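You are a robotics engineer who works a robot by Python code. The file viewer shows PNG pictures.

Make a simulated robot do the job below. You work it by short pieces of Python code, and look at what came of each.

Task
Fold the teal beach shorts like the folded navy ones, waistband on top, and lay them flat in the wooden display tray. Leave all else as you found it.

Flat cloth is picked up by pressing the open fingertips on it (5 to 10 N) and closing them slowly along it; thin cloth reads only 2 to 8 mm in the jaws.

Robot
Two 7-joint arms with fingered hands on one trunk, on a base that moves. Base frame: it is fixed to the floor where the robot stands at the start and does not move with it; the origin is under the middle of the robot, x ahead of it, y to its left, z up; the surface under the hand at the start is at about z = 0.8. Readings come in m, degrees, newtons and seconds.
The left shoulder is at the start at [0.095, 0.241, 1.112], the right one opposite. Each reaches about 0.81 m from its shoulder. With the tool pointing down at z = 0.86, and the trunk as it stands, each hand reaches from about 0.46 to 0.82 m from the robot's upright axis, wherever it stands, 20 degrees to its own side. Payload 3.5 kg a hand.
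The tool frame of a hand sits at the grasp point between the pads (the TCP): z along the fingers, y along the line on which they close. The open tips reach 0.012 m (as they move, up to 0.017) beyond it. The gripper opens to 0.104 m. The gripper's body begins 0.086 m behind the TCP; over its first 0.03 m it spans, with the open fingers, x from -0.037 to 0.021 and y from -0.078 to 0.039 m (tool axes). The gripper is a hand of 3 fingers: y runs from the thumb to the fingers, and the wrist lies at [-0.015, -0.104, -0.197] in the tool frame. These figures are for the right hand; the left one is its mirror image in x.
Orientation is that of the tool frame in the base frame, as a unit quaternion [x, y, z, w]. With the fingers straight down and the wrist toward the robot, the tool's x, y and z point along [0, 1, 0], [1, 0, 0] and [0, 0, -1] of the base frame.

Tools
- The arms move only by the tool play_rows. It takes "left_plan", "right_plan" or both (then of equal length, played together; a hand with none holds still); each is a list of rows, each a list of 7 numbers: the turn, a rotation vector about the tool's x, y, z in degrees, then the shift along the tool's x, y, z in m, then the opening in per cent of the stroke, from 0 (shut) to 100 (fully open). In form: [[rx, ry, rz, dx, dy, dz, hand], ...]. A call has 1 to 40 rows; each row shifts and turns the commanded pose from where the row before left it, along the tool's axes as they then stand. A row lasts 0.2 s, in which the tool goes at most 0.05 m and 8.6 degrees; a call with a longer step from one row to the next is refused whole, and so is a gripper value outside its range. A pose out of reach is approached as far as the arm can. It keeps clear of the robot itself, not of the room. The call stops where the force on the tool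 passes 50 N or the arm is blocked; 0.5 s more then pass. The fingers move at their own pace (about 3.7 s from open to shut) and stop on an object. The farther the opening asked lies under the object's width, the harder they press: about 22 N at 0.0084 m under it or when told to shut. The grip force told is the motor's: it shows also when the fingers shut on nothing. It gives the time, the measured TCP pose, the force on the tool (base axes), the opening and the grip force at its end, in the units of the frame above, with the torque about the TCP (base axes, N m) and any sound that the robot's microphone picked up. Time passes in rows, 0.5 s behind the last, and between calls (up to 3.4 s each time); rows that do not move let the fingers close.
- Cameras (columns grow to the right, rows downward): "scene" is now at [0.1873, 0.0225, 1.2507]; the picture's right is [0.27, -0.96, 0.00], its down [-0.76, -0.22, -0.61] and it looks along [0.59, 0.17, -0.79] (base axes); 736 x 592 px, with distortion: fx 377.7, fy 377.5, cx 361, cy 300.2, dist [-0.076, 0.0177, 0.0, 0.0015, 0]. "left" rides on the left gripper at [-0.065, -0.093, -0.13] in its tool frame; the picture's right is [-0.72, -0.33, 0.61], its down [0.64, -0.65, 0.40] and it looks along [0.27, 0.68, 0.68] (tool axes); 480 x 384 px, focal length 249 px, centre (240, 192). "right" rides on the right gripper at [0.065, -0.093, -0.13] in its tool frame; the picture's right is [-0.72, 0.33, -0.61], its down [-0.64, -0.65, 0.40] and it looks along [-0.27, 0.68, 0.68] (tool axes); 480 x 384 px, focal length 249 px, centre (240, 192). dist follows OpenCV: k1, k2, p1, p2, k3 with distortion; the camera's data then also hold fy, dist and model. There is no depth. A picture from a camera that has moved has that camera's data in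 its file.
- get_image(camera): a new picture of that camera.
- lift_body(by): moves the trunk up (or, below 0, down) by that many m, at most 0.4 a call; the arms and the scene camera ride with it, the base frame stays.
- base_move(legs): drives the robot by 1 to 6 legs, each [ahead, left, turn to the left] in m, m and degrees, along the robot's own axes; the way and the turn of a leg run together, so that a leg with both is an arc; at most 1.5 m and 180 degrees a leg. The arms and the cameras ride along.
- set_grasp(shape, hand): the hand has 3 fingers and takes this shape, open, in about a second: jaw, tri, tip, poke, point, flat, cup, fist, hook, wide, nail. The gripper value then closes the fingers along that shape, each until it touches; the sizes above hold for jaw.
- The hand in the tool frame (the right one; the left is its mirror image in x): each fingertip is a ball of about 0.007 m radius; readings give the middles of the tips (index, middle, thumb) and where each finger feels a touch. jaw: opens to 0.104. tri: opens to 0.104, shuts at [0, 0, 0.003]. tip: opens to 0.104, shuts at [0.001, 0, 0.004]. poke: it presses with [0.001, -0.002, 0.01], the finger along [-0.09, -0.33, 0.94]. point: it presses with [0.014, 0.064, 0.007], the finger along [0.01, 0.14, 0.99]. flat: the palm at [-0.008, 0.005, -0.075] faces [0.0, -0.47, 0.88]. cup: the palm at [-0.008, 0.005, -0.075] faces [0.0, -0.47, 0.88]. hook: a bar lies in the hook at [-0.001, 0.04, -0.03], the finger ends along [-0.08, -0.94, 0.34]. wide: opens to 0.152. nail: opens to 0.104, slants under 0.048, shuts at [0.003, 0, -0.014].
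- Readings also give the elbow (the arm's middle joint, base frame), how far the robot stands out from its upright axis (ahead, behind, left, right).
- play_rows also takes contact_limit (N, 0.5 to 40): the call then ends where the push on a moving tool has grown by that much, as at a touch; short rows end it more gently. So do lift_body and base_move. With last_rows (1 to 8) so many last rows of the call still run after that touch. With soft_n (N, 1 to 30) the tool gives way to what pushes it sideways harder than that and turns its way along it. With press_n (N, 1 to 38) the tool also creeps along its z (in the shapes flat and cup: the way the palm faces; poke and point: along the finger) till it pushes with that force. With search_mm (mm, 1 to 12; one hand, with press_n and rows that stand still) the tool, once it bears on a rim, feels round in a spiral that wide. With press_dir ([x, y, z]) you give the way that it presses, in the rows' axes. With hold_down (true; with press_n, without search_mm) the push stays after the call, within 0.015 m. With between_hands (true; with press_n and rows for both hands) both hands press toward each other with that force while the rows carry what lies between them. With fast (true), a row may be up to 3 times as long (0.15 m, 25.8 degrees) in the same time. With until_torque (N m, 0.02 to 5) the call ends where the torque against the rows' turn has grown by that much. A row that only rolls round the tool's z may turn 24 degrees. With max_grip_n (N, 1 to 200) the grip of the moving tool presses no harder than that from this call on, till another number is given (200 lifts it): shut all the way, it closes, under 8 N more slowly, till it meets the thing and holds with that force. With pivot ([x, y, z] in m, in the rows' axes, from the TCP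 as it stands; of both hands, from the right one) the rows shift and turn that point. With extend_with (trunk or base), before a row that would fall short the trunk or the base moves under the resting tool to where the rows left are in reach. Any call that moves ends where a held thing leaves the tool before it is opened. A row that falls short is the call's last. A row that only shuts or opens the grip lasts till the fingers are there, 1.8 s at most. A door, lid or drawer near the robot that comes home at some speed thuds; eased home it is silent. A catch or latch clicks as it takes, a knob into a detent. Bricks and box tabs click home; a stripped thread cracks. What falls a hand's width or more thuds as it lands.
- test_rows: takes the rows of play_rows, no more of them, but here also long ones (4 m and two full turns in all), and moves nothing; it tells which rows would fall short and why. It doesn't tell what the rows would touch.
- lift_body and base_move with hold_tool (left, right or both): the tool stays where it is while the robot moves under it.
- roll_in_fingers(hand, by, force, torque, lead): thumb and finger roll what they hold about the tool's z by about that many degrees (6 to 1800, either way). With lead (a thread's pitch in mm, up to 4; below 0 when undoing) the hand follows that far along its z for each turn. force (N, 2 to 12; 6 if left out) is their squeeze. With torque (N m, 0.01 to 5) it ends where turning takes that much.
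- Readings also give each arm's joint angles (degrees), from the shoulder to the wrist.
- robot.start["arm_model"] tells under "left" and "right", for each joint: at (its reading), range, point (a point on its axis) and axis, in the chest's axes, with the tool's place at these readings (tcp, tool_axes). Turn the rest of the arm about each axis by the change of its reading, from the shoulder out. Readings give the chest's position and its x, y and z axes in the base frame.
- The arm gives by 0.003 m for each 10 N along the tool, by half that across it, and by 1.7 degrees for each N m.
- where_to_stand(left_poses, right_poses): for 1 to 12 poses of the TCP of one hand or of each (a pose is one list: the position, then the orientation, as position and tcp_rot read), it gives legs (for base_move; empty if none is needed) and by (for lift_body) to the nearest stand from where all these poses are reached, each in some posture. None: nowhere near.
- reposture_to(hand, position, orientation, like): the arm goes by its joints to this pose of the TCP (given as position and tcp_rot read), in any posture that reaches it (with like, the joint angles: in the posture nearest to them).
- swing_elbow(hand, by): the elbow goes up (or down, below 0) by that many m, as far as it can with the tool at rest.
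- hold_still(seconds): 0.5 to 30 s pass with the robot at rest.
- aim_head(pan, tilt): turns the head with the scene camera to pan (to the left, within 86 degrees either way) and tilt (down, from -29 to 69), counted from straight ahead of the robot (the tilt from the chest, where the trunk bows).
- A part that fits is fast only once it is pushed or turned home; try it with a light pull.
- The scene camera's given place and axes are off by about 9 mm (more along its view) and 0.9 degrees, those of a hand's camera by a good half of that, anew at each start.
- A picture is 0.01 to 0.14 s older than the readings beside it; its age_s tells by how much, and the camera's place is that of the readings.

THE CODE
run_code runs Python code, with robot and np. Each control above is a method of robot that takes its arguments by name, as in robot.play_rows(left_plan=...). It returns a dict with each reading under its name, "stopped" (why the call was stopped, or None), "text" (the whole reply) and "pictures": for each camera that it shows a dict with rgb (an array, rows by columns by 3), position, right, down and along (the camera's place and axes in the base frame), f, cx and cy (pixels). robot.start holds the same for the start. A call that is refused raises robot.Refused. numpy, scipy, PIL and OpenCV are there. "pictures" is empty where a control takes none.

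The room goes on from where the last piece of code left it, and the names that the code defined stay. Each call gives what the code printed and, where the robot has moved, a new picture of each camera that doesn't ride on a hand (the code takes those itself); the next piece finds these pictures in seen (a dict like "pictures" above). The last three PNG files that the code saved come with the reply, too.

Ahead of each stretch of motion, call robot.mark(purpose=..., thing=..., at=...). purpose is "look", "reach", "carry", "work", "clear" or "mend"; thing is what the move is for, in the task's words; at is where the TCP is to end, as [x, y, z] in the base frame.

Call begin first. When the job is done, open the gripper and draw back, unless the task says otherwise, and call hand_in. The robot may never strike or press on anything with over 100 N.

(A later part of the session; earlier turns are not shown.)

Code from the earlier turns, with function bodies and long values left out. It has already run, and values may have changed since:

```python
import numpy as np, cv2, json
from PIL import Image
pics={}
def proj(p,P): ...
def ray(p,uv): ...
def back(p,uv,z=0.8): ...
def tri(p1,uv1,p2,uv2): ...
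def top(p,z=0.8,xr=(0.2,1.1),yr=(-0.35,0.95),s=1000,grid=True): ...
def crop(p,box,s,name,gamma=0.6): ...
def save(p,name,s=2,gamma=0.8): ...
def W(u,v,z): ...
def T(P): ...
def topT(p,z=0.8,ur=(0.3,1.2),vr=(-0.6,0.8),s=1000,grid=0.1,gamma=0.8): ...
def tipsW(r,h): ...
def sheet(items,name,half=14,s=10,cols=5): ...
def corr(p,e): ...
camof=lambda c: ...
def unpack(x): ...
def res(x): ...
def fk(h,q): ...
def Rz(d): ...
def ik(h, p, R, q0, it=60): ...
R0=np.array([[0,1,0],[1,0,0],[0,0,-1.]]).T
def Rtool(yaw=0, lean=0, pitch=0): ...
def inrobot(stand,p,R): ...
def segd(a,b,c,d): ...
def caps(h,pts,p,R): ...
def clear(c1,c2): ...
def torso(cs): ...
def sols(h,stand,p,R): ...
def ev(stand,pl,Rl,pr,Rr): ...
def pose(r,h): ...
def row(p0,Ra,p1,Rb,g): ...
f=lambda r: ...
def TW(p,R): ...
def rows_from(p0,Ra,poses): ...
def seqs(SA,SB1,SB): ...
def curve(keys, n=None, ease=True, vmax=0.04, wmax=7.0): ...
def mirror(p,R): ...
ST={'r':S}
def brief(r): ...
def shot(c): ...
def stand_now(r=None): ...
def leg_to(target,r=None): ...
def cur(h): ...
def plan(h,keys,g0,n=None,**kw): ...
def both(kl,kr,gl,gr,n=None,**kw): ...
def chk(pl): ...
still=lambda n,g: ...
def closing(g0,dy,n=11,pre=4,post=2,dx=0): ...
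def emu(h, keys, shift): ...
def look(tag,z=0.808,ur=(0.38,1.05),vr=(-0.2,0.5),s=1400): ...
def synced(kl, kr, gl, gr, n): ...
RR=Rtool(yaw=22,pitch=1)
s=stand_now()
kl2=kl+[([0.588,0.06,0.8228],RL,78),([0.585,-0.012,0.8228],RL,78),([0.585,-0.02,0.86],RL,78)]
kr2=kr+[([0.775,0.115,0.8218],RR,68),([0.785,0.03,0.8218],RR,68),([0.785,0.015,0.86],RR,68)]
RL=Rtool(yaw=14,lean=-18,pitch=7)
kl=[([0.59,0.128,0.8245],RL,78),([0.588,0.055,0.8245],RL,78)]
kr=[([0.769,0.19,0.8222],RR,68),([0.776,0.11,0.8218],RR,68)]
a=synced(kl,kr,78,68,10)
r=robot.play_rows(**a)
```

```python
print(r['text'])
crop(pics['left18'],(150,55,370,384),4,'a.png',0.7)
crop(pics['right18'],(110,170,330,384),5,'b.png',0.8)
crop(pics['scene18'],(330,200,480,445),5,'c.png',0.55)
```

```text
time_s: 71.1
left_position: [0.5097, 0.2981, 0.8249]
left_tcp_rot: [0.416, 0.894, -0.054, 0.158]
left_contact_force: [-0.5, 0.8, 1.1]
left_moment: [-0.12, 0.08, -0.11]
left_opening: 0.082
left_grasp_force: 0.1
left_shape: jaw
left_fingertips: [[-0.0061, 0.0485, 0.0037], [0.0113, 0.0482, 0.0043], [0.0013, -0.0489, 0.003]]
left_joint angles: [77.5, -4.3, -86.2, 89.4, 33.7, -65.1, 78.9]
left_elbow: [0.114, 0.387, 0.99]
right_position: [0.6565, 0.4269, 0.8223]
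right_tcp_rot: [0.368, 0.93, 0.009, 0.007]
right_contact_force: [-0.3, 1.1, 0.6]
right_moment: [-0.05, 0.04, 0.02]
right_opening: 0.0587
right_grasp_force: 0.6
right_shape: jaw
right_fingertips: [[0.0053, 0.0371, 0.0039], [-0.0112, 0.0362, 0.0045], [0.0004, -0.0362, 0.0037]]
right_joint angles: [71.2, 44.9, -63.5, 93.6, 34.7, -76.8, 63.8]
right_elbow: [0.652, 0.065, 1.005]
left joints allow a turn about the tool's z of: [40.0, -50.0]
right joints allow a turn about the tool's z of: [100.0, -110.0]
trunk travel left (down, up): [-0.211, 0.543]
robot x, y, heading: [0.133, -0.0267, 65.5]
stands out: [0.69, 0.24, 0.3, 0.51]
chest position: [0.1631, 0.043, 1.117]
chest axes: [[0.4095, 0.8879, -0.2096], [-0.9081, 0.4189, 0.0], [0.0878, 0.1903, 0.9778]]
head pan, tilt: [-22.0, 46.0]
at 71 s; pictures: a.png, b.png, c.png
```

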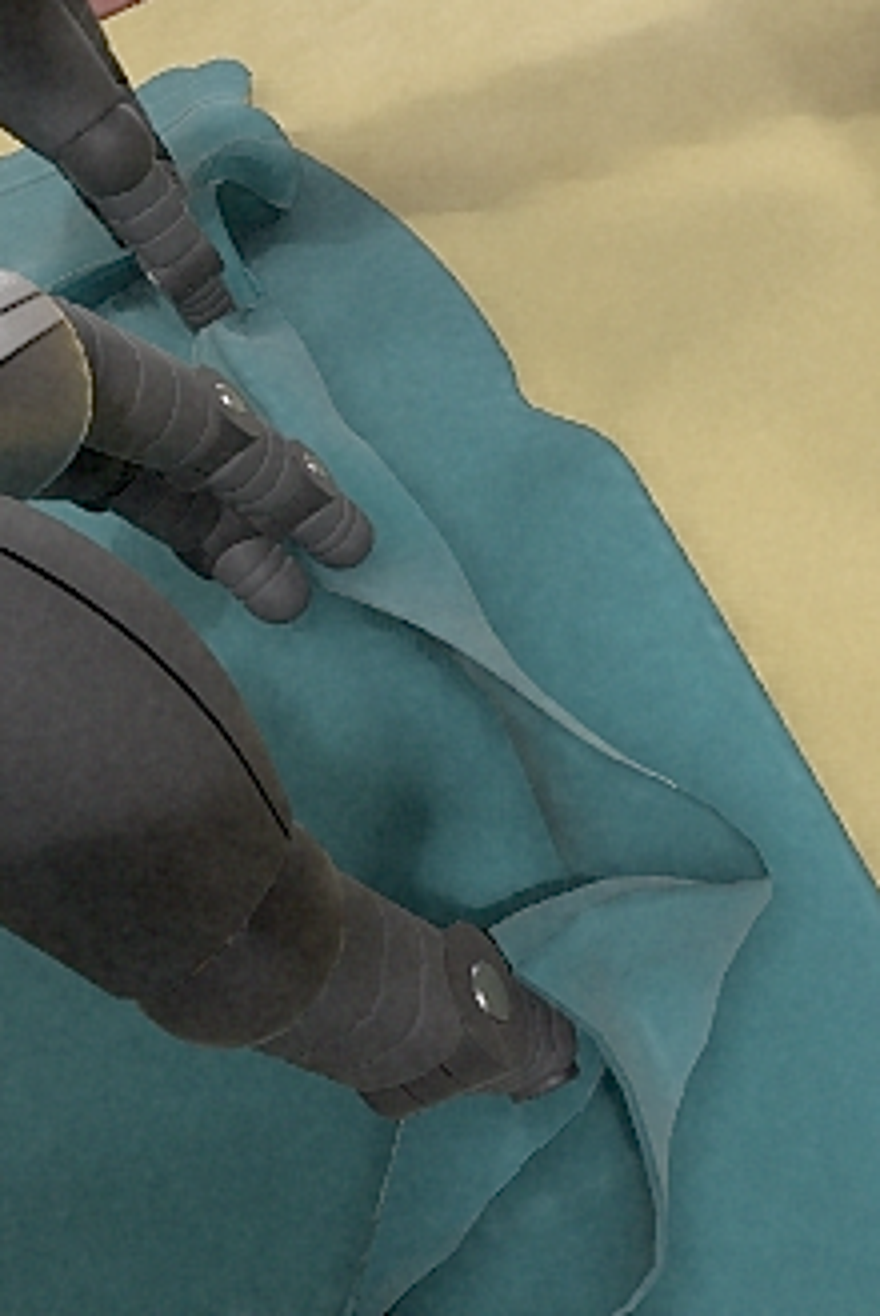

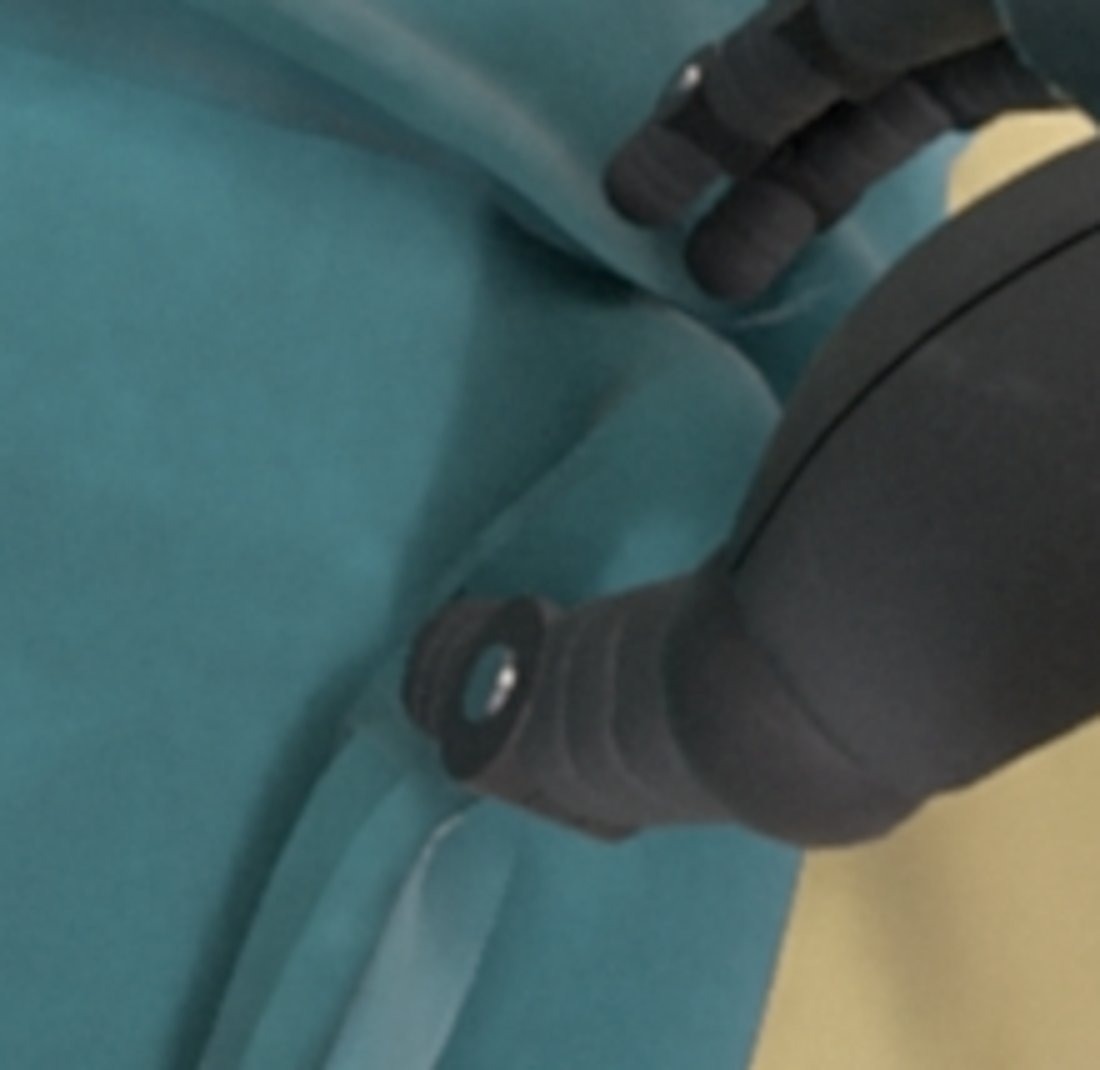

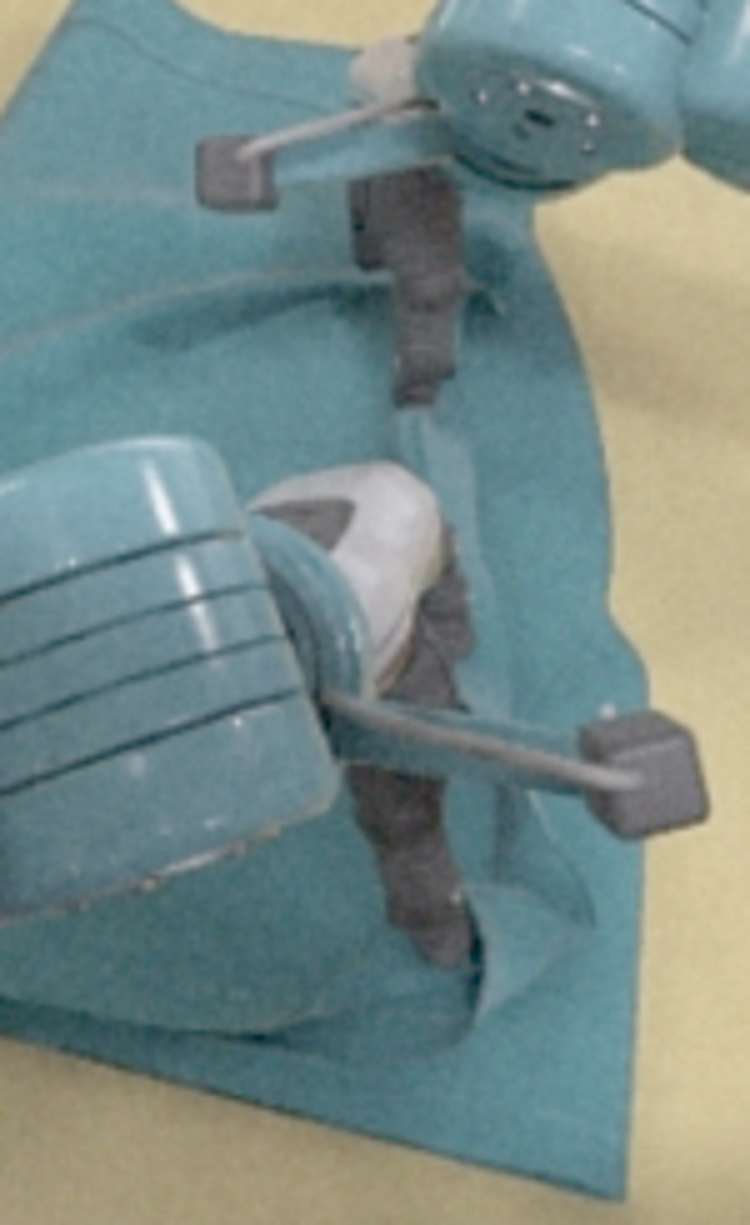

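```python
RL=Rtool(yaw=10,lean=-14,pitch=4.5); RR2=Rtool(yaw=22,pitch=8)
kl=[([0.586,0.045,0.8235],RL,78),([0.578,0.01,0.8225],RL,78),([0.568,-0.022,0.8215],RL,78)]
kr=[([0.776,0.104,0.8268],RR2,57),([0.779,0.06,0.826],RR2,57),([0.782,0.02,0.8245],RR2,57)]
a=synced(kl,kr,78,57,10)
assert chk(a)
r=robot.play_rows(**a); brief(r)
print(T(tipsW(r,'left')).round(4),T(tipsW(r,'right')).round(4))
look('19')
```

```text
every row is in reach
t 73.6 stopped None base [0.133, -0.0266, 65.5] T [ 0.109 -0.08 ]
  left [ 0.5682 -0.0213  0.8209] F [-1.2, 1.6, -0.3] open 0.0818 grip 0.1 q [77.1, -14.8, -90.6, 87.3, 31.3, -70.9, 81.0]
  right [0.7822 0.0203 0.8245] F [0.4, 0.6, 0.0] open 0.0605 grip 0.0 q [64.7, 62.0, -63.6, 108.8, 30.2, -71.4, 68.2]
[[ 0.6172 -0.019   0.8204]
 [ 0.6139 -0.0027  0.8154]
 [ 0.5218 -0.0308  0.8166]] [[0.8148 0.0391 0.8249]
 [0.8202 0.0235 0.825 ]
 [0.7488 0.0069 0.8164]]
at 74 s; pictures: scene, t0.png, l.png, r.png
```

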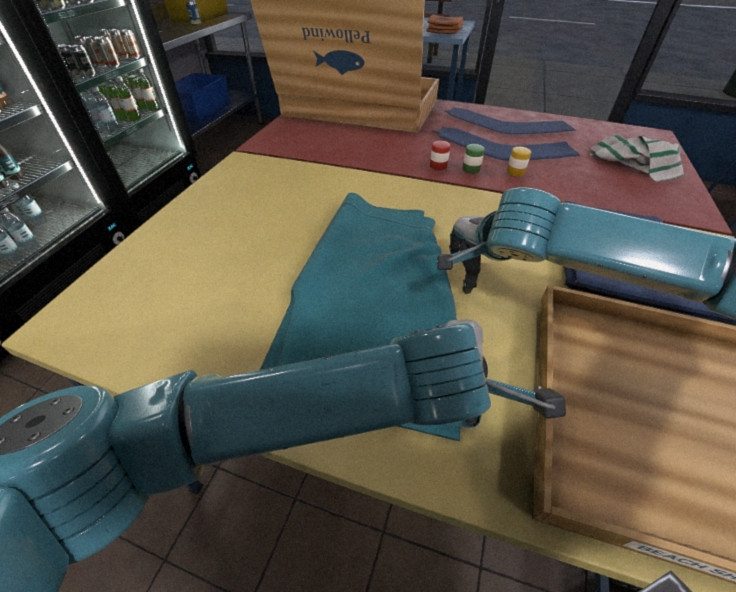

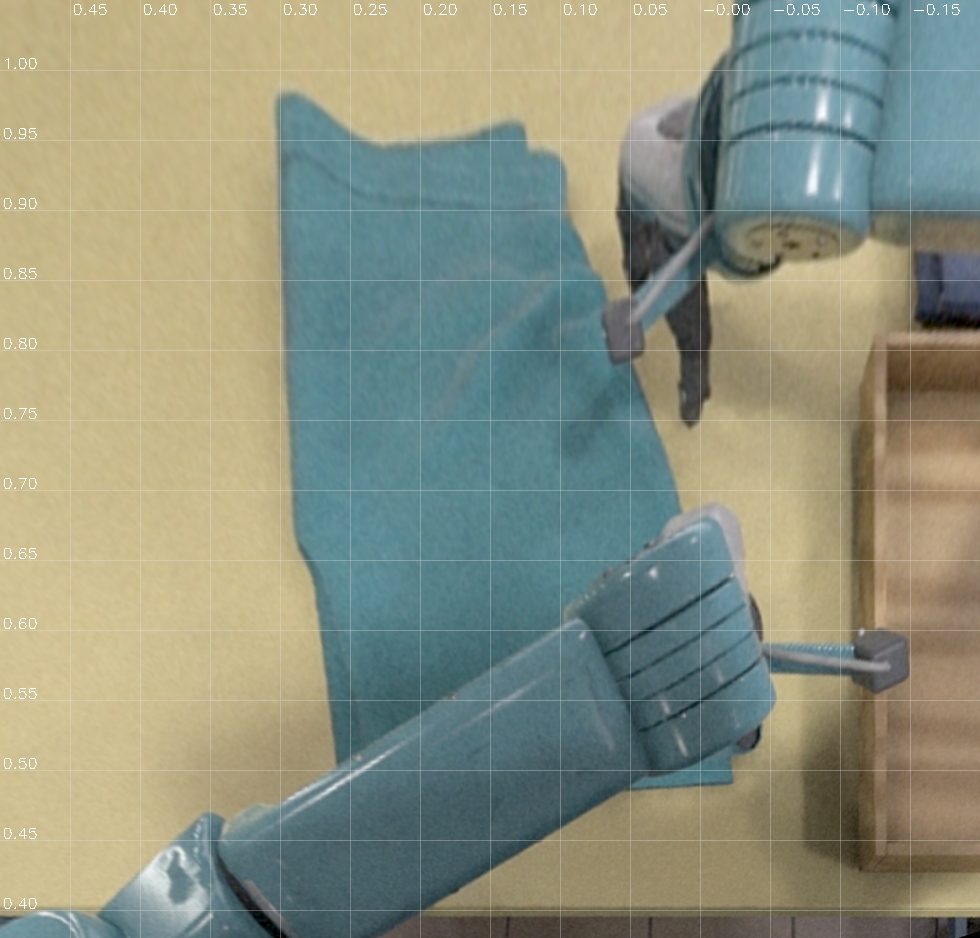

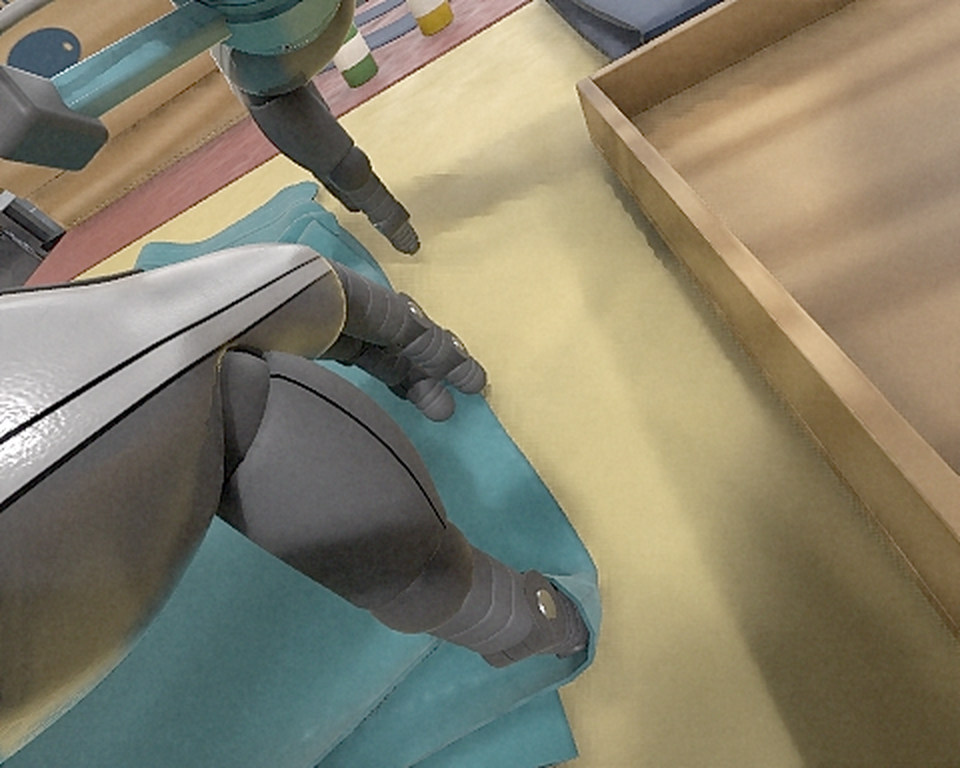

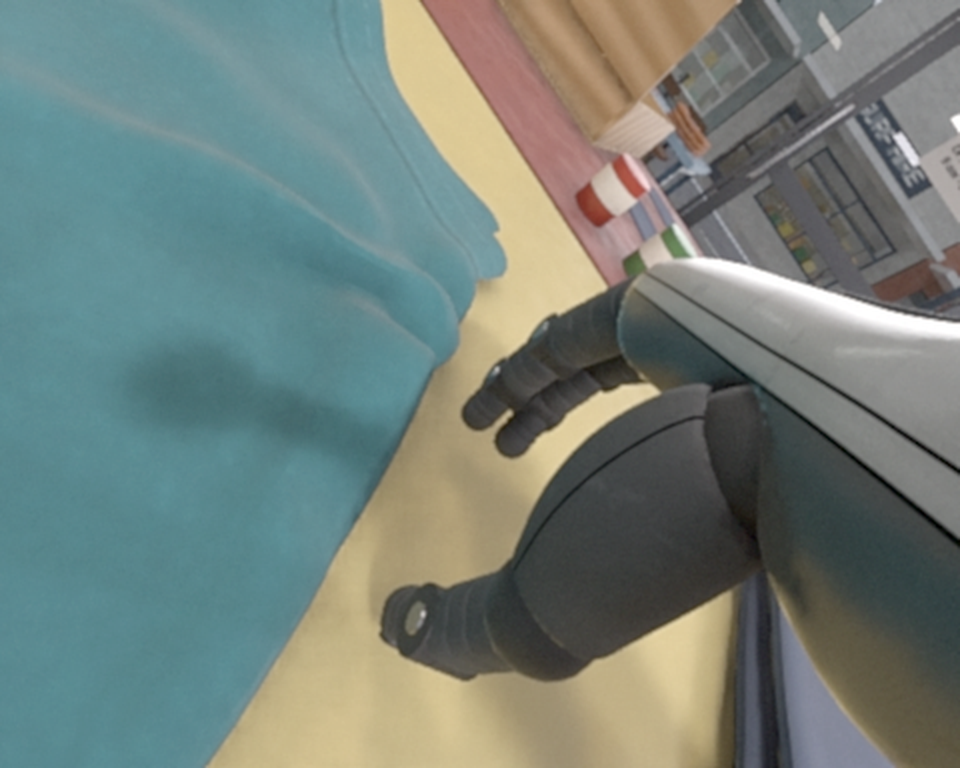

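```python
crop(pics['left19'],(140,230,330,384),7,'a.png',0.7)
crop(pics['scene19'],(390,370,510,460),8,'c.png',0.55)
Image.fromarray(topT(pics['left19'],z=0.812,ur=(0.44,0.70),vr=(-0.1,0.2),s=3000,grid=0.05,gamma=0.7)).save('b.png')
```

```text
at 74 s; pictures: a.png, c.png, b.png
```

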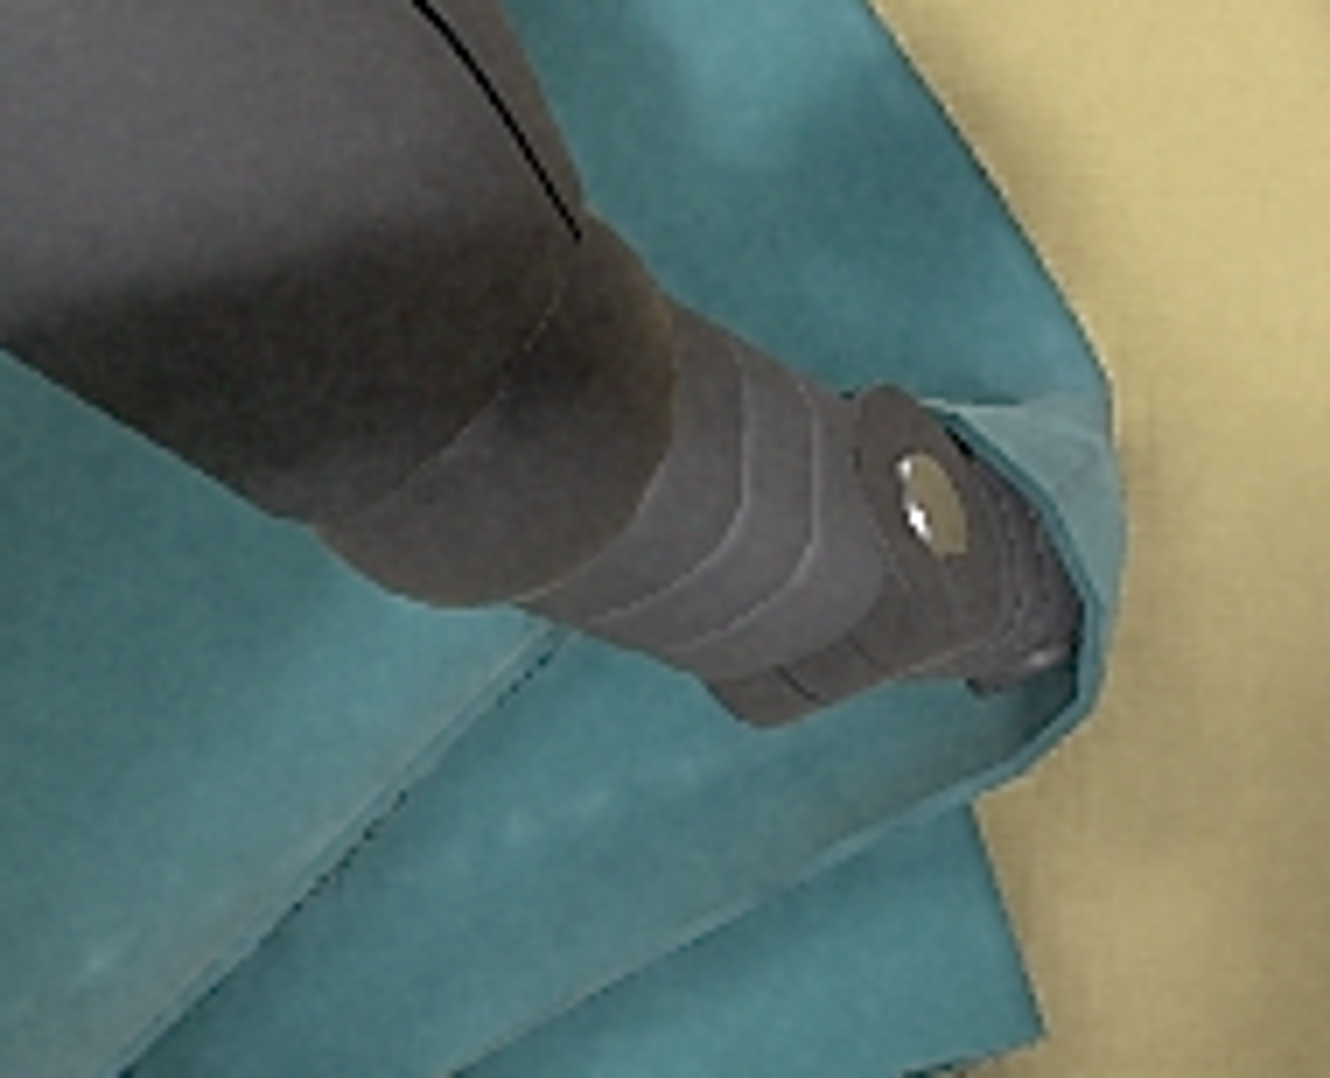

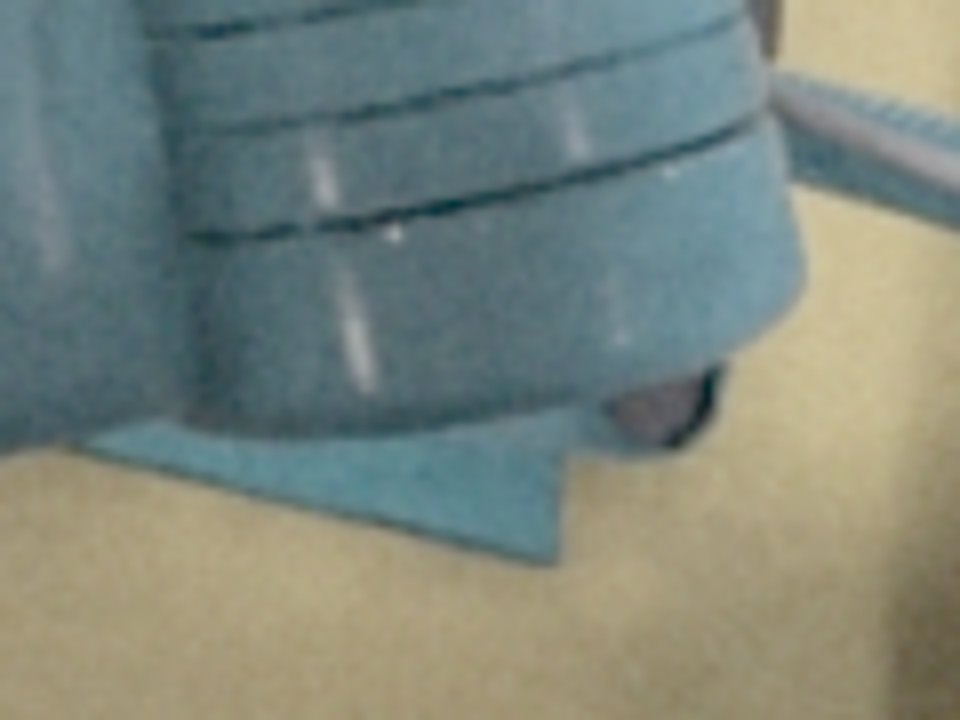

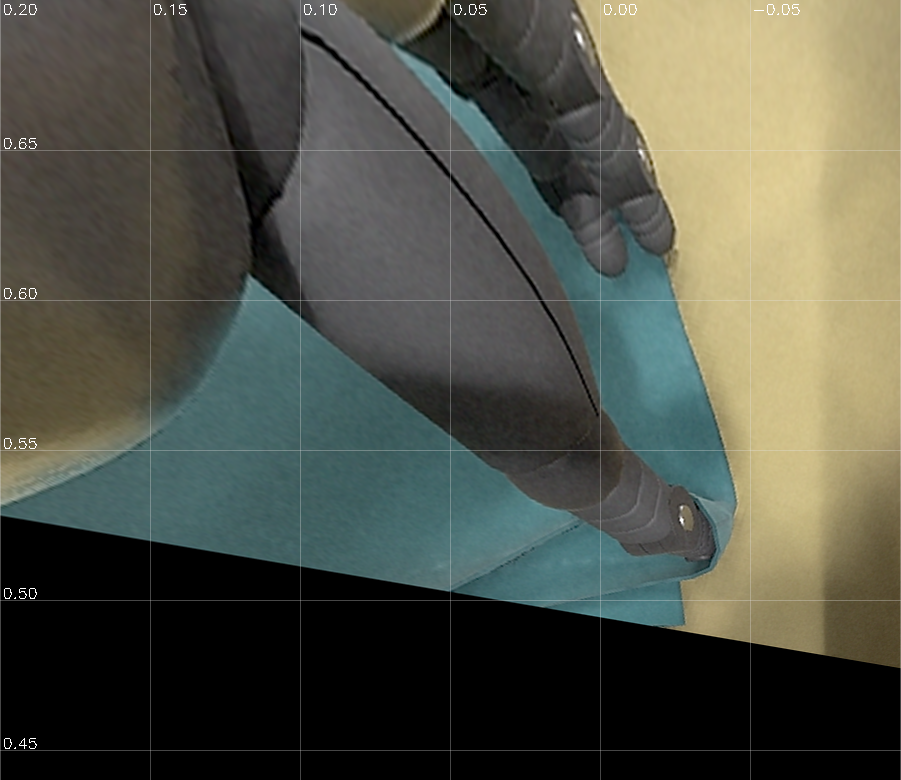

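```python
def tipsT(p,R,h='left'): return (np.array(p)+np.array(ST['r'][h+'_fingertips'])@R.T).round(4)
for (yw,ln,pt) in [(5,-10,-10),(-10,-10,-15),(-25,-5,-15),(5,-20,-20)]:
    Rn=Rtool(yaw=yw,lean=ln,pitch=pt)
    t=tipsT([0,0,0],Rn); mid=(t[0]+t[1])/2; mid[2]=min(t[0][2],t[1][2])
    pe=np.array([0.485,-0.022,0.818])-mid; pm=np.array([0.55,-0.012,0.8195])-mid
    kl=[([0.555,-0.013,0.824],Rtool(yaw=9,lean=-12,pitch=4.5),78),([0.535,-0.012,0.826],Rtool(yaw=6,lean=-10,pitch=0),78),(pm,Rn,78),(pe,Rn,78)]
    print(yw,ln,pt,pe.round(3),end=' '); chk(dict(left_plan=plan('left',kl,78,n=14)))
    a=sols('left',stand_now(),pe,Rn); print([round(x[2],3) for x in a])
```

```text
5 -10 -10 [ 0.438 -0.027  0.833] every row is in reach
[np.float64(-0.037), np.float64(0.015)]
-10 -10 -15 [ 0.44  -0.013  0.835] every row is in reach
[np.float64(-0.03), np.float64(0.017)]
-25 -5 -15 [ 0.443 -0.003  0.834] every row is in reach
[np.float64(-0.022), np.float64(0.028)]
5 -20 -20 [ 0.441 -0.022  0.842] every row is in reach
[np.float64(-0.009), np.float64(0.043)]
at 74 s; pictures: scene
```

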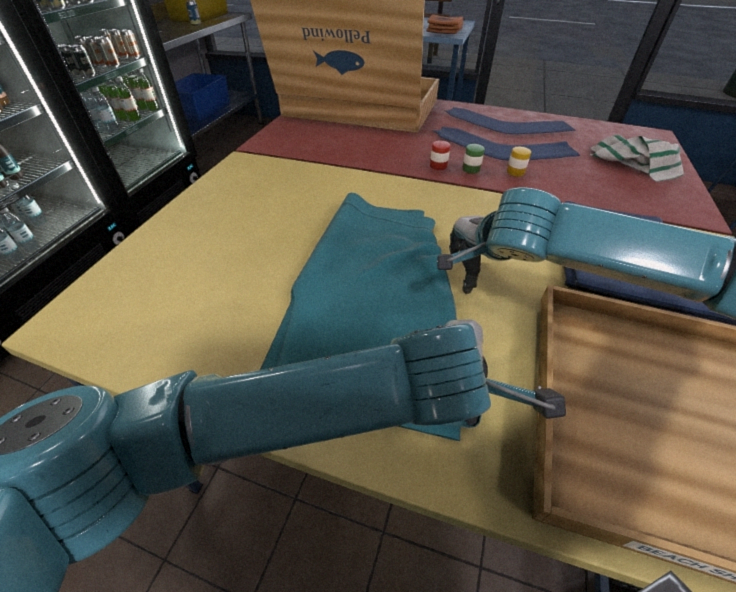

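```python
robot.mark(purpose='mend',thing='teal beach shorts',at=list(TW([0.44,-0.02,0.835],R0)[0].round(3)))
kl=[([0.558,-0.014,0.8245],Rtool(yaw=8,lean=-12,pitch=4.5),78),([0.535,-0.013,0.826],Rtool(yaw=5,lean=-11,pitch=1),78),([0.52,-0.013,0.829],Rtool(yaw=2,lean=-10,pitch=-5),78)]
pl_=dict(left_plan=plan('left',kl,78,n=7))
assert chk(pl_)
r=robot.play_rows(**pl_); brief(r)
print(T(tipsW(r,'left')).round(4))
look('20')
Image.fromarray(topT(pics['left20'],z=0.815,ur=(0.44,0.70),vr=(-0.1,0.2),s=3000,grid=0.05,gamma=0.7)).save('r.png')
```

```text
every row is in reach
t 75.5 stopped None base [0.133, -0.0267, 65.5] T [ 0.109 -0.08 ]
  left [ 0.5197 -0.0135  0.8289] F [-0.4, 0.3, 0.1] open 0.0795 grip 0.0 q [80.4, -11.6, -89.1, 94.4, 43.3, -76.0, 70.8]
  right [0.7818 0.0203 0.8244] F [0.2, 0.6, -0.1] open 0.0605 grip 0.1 q [64.7, 61.9, -63.6, 108.9, 30.2, -71.5, 68.2]
[[ 0.5678 -0.0193  0.8218]
 [ 0.5669 -0.0023  0.8183]
 [ 0.4721 -0.0147  0.8305]]
at 76 s; pictures: scene, t0.png, l.png, r.png
```

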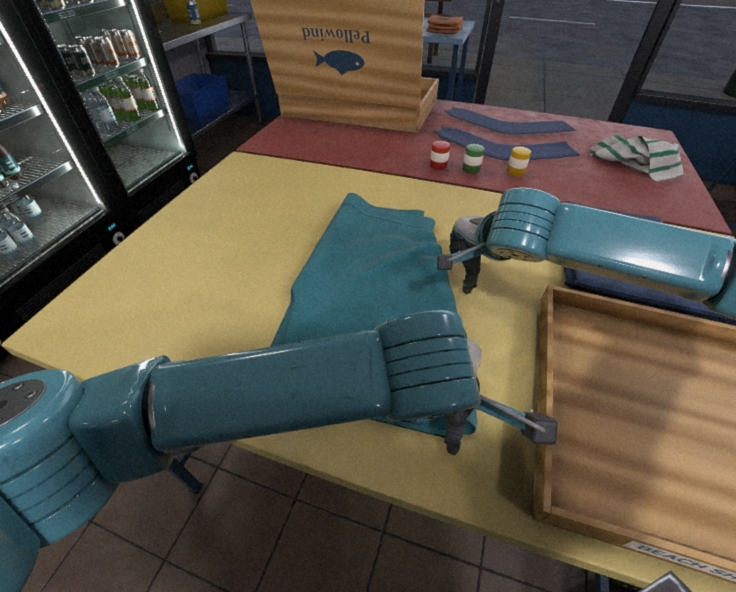

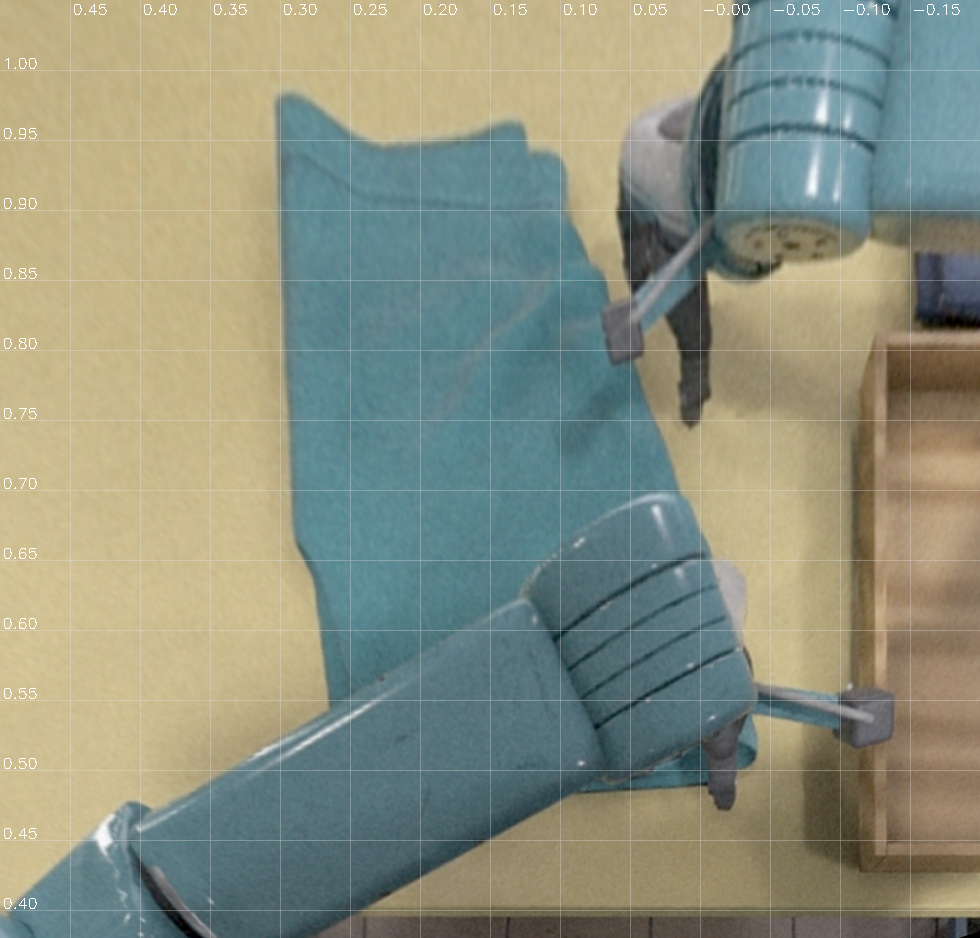

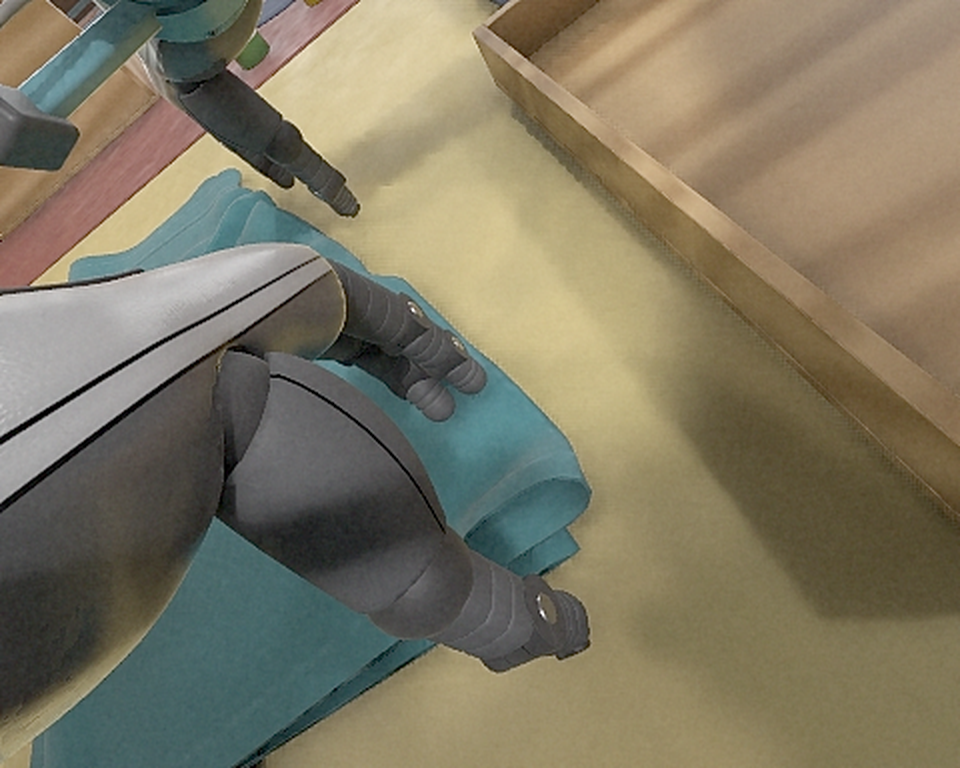

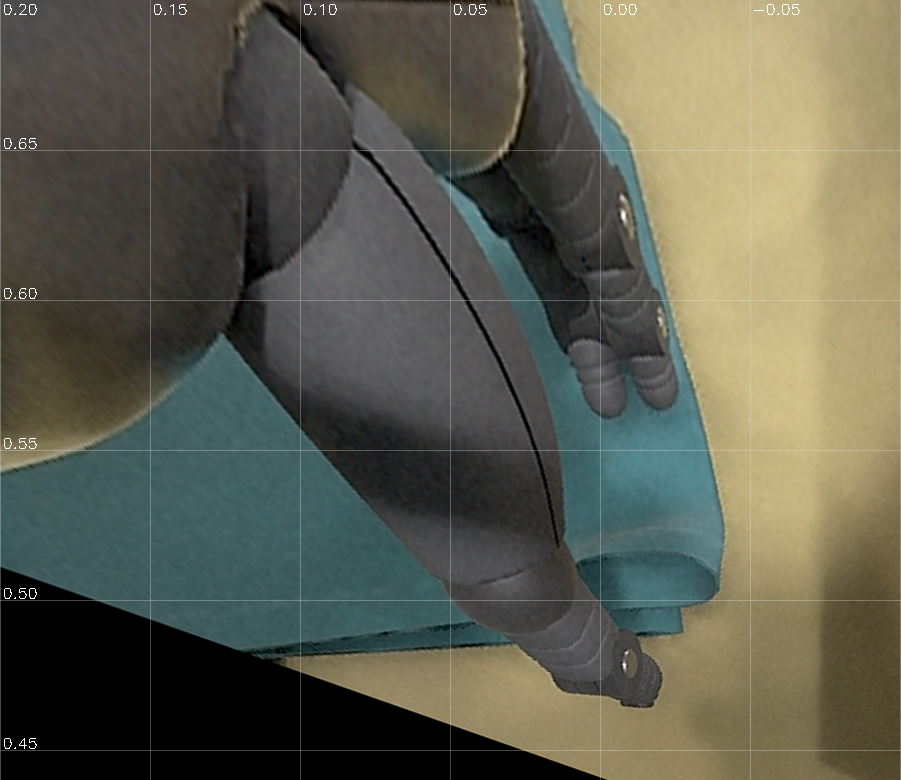

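```python
RG=Rtool(pitch=2)
kl=[([0.525,0.0,0.875],Rtool(yaw=2,lean=-8,pitch=-3),78),([0.58,0.15,0.93],Rtool(lean=-4),78),([0.665,0.275,0.93],RG,78)]
kr=[([0.78,0.02,0.86],Rtool(yaw=18,pitch=6),63),([0.76,0.025,0.91],Rtool(yaw=12,pitch=4),70),([0.715,0.045,0.93],RG,78)]
pl_=synced(kl,kr,78,58,13)
assert chk(pl_)
robot.mark(purpose='reach',thing='teal beach shorts',at=list(TW([0.712,0.275,0.818],R0)[0].round(3)))
r=robot.play_rows(**pl_); brief(r)
look('21')
```

```text
every row is in reach
t 78.5 stopped None base [0.133, -0.0267, 65.5] T [ 0.109 -0.08 ]
  left [0.6639 0.2755 0.9306] F [-0.2, 0.2, 0.1] open 0.0795 grip 0.1 q [99.7, -0.7, -82.6, 55.3, 72.1, -57.1, 18.7]
  right [0.7145 0.0449 0.9297] F [0.8, 0.1, -0.1] open 0.0805 grip 0.1 q [79.0, 50.3, -59.4, 117.0, 40.8, -111.0, 87.4]
at 79 s; pictures: scene, t0.png, l.png, r.png
```

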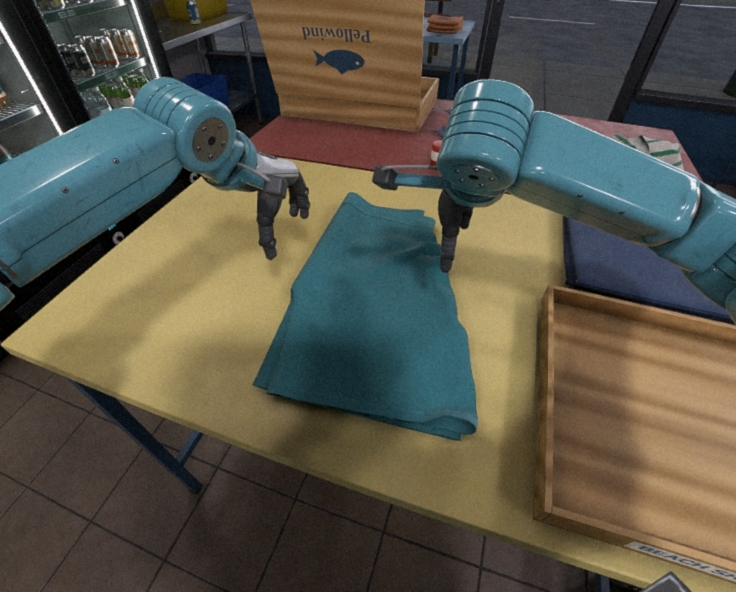

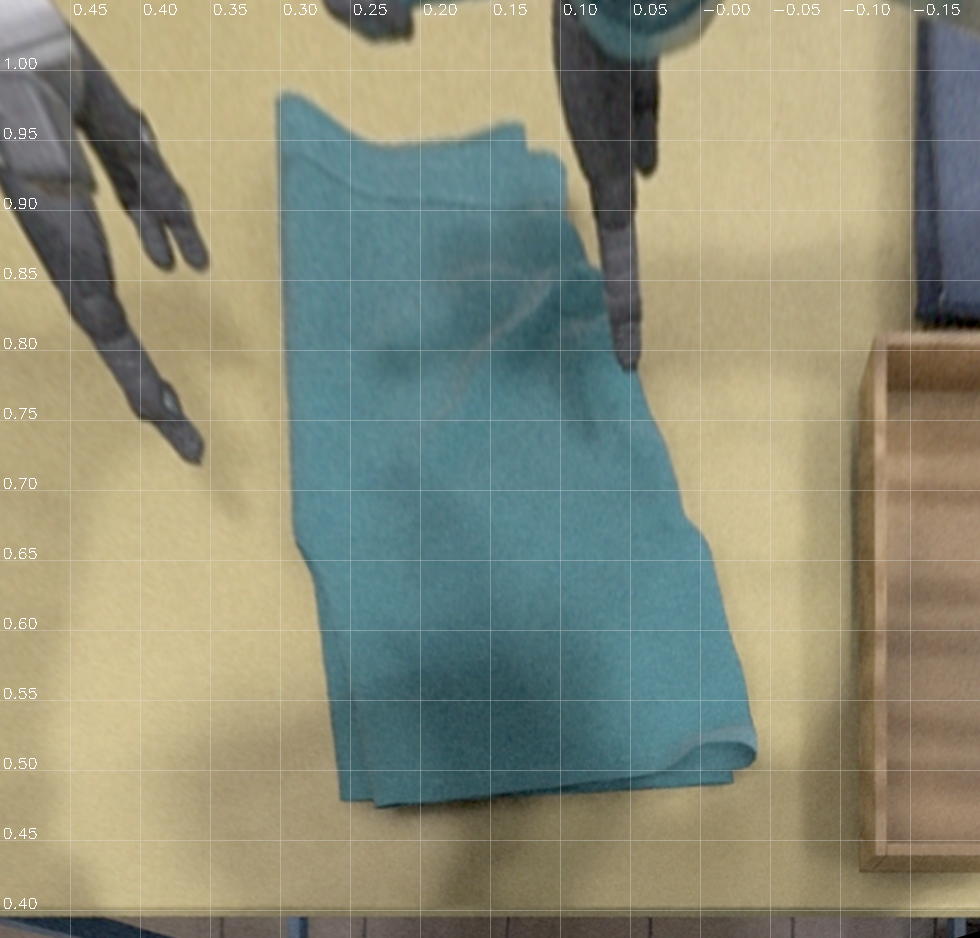

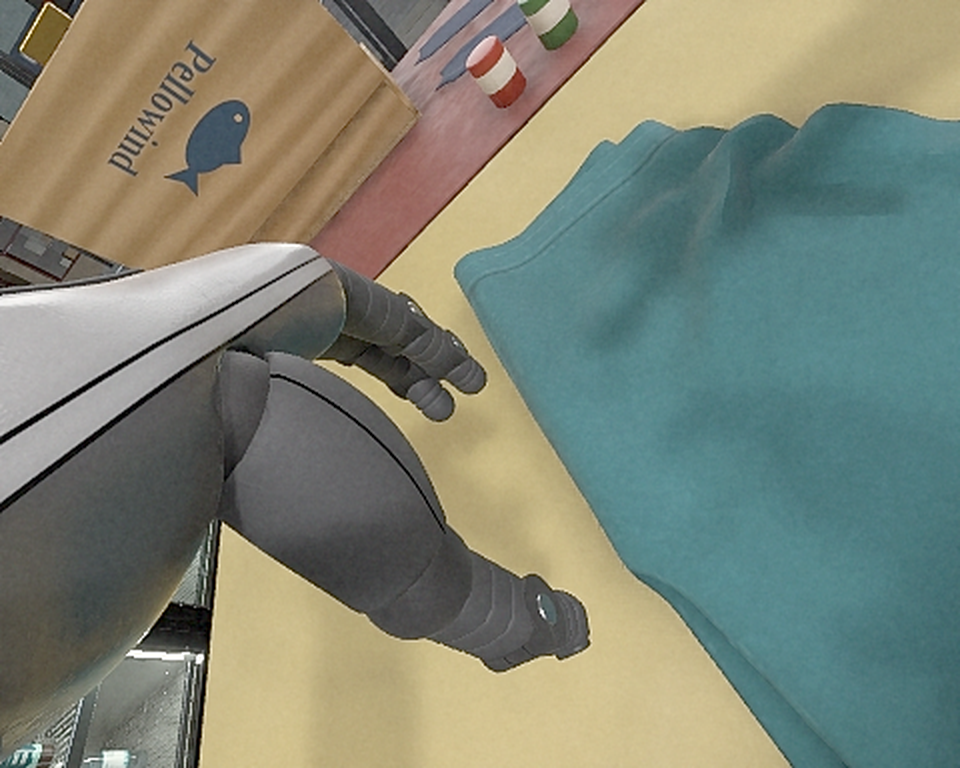

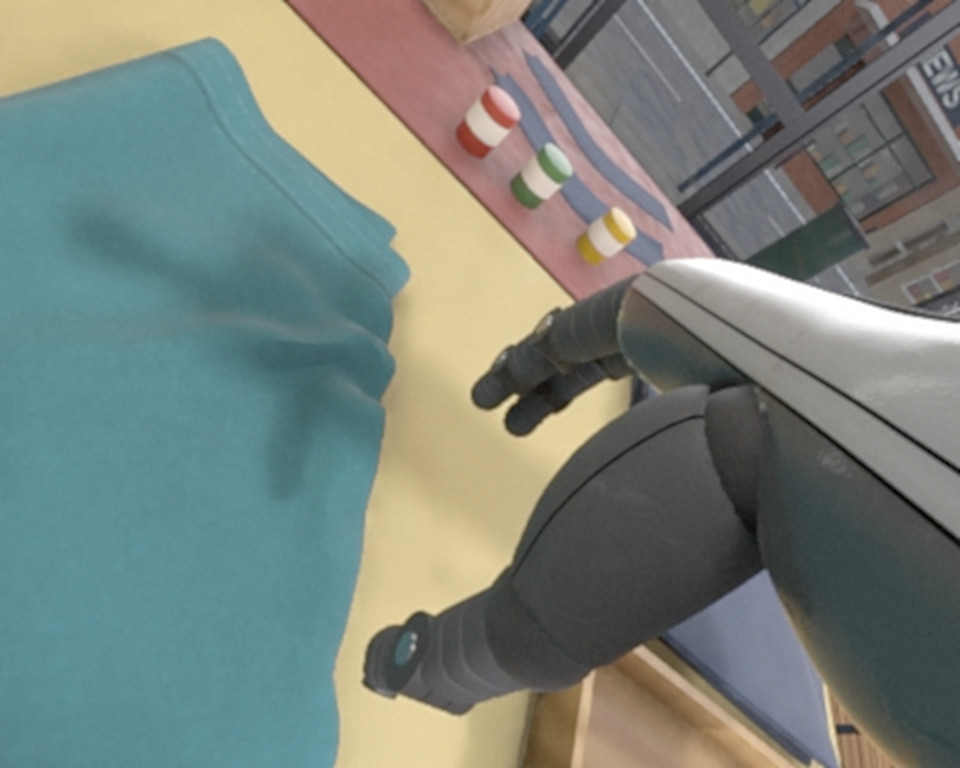

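```python
SC=(0.075,0.035,1.0)
print(f(ev(SC,[0.712,0.275,0.818],RG,[0.712,0.05,0.818],RG)))
leg=leg_to(SC); print(leg)
r=robot.base_move(legs=[leg],hold_tool='both'); brief(r); print(stand_now())
look('22',vr=(-0.55,0.4),s=1200)
```

```text
0.045
[0.009032266869667517, 0.12246797105567242, -39.5]
t 84.7 stopped None base [0.0513, 0.0654, 25.9] T [0.074 0.038]
  left [0.6622 0.2786 0.9308] F [0.3, 0.4, 0.9] open 0.0795 grip 0.1 q [99.1, 52.4, -84.2, 108.6, 56.3, -72.3, 59.7]
  right [0.7138 0.0473 0.9296] F [0.2, -0.3, 0.0] open 0.0805 grip 0.0 q [89.2, 6.8, -69.1, 77.5, 37.1, -88.1, 62.4]
(np.float64(0.07413282379282188), np.float64(0.03759221244489903), 0.8999999999999986)
at 85 s; pictures: scene, t0.png, l.png, r.png
```

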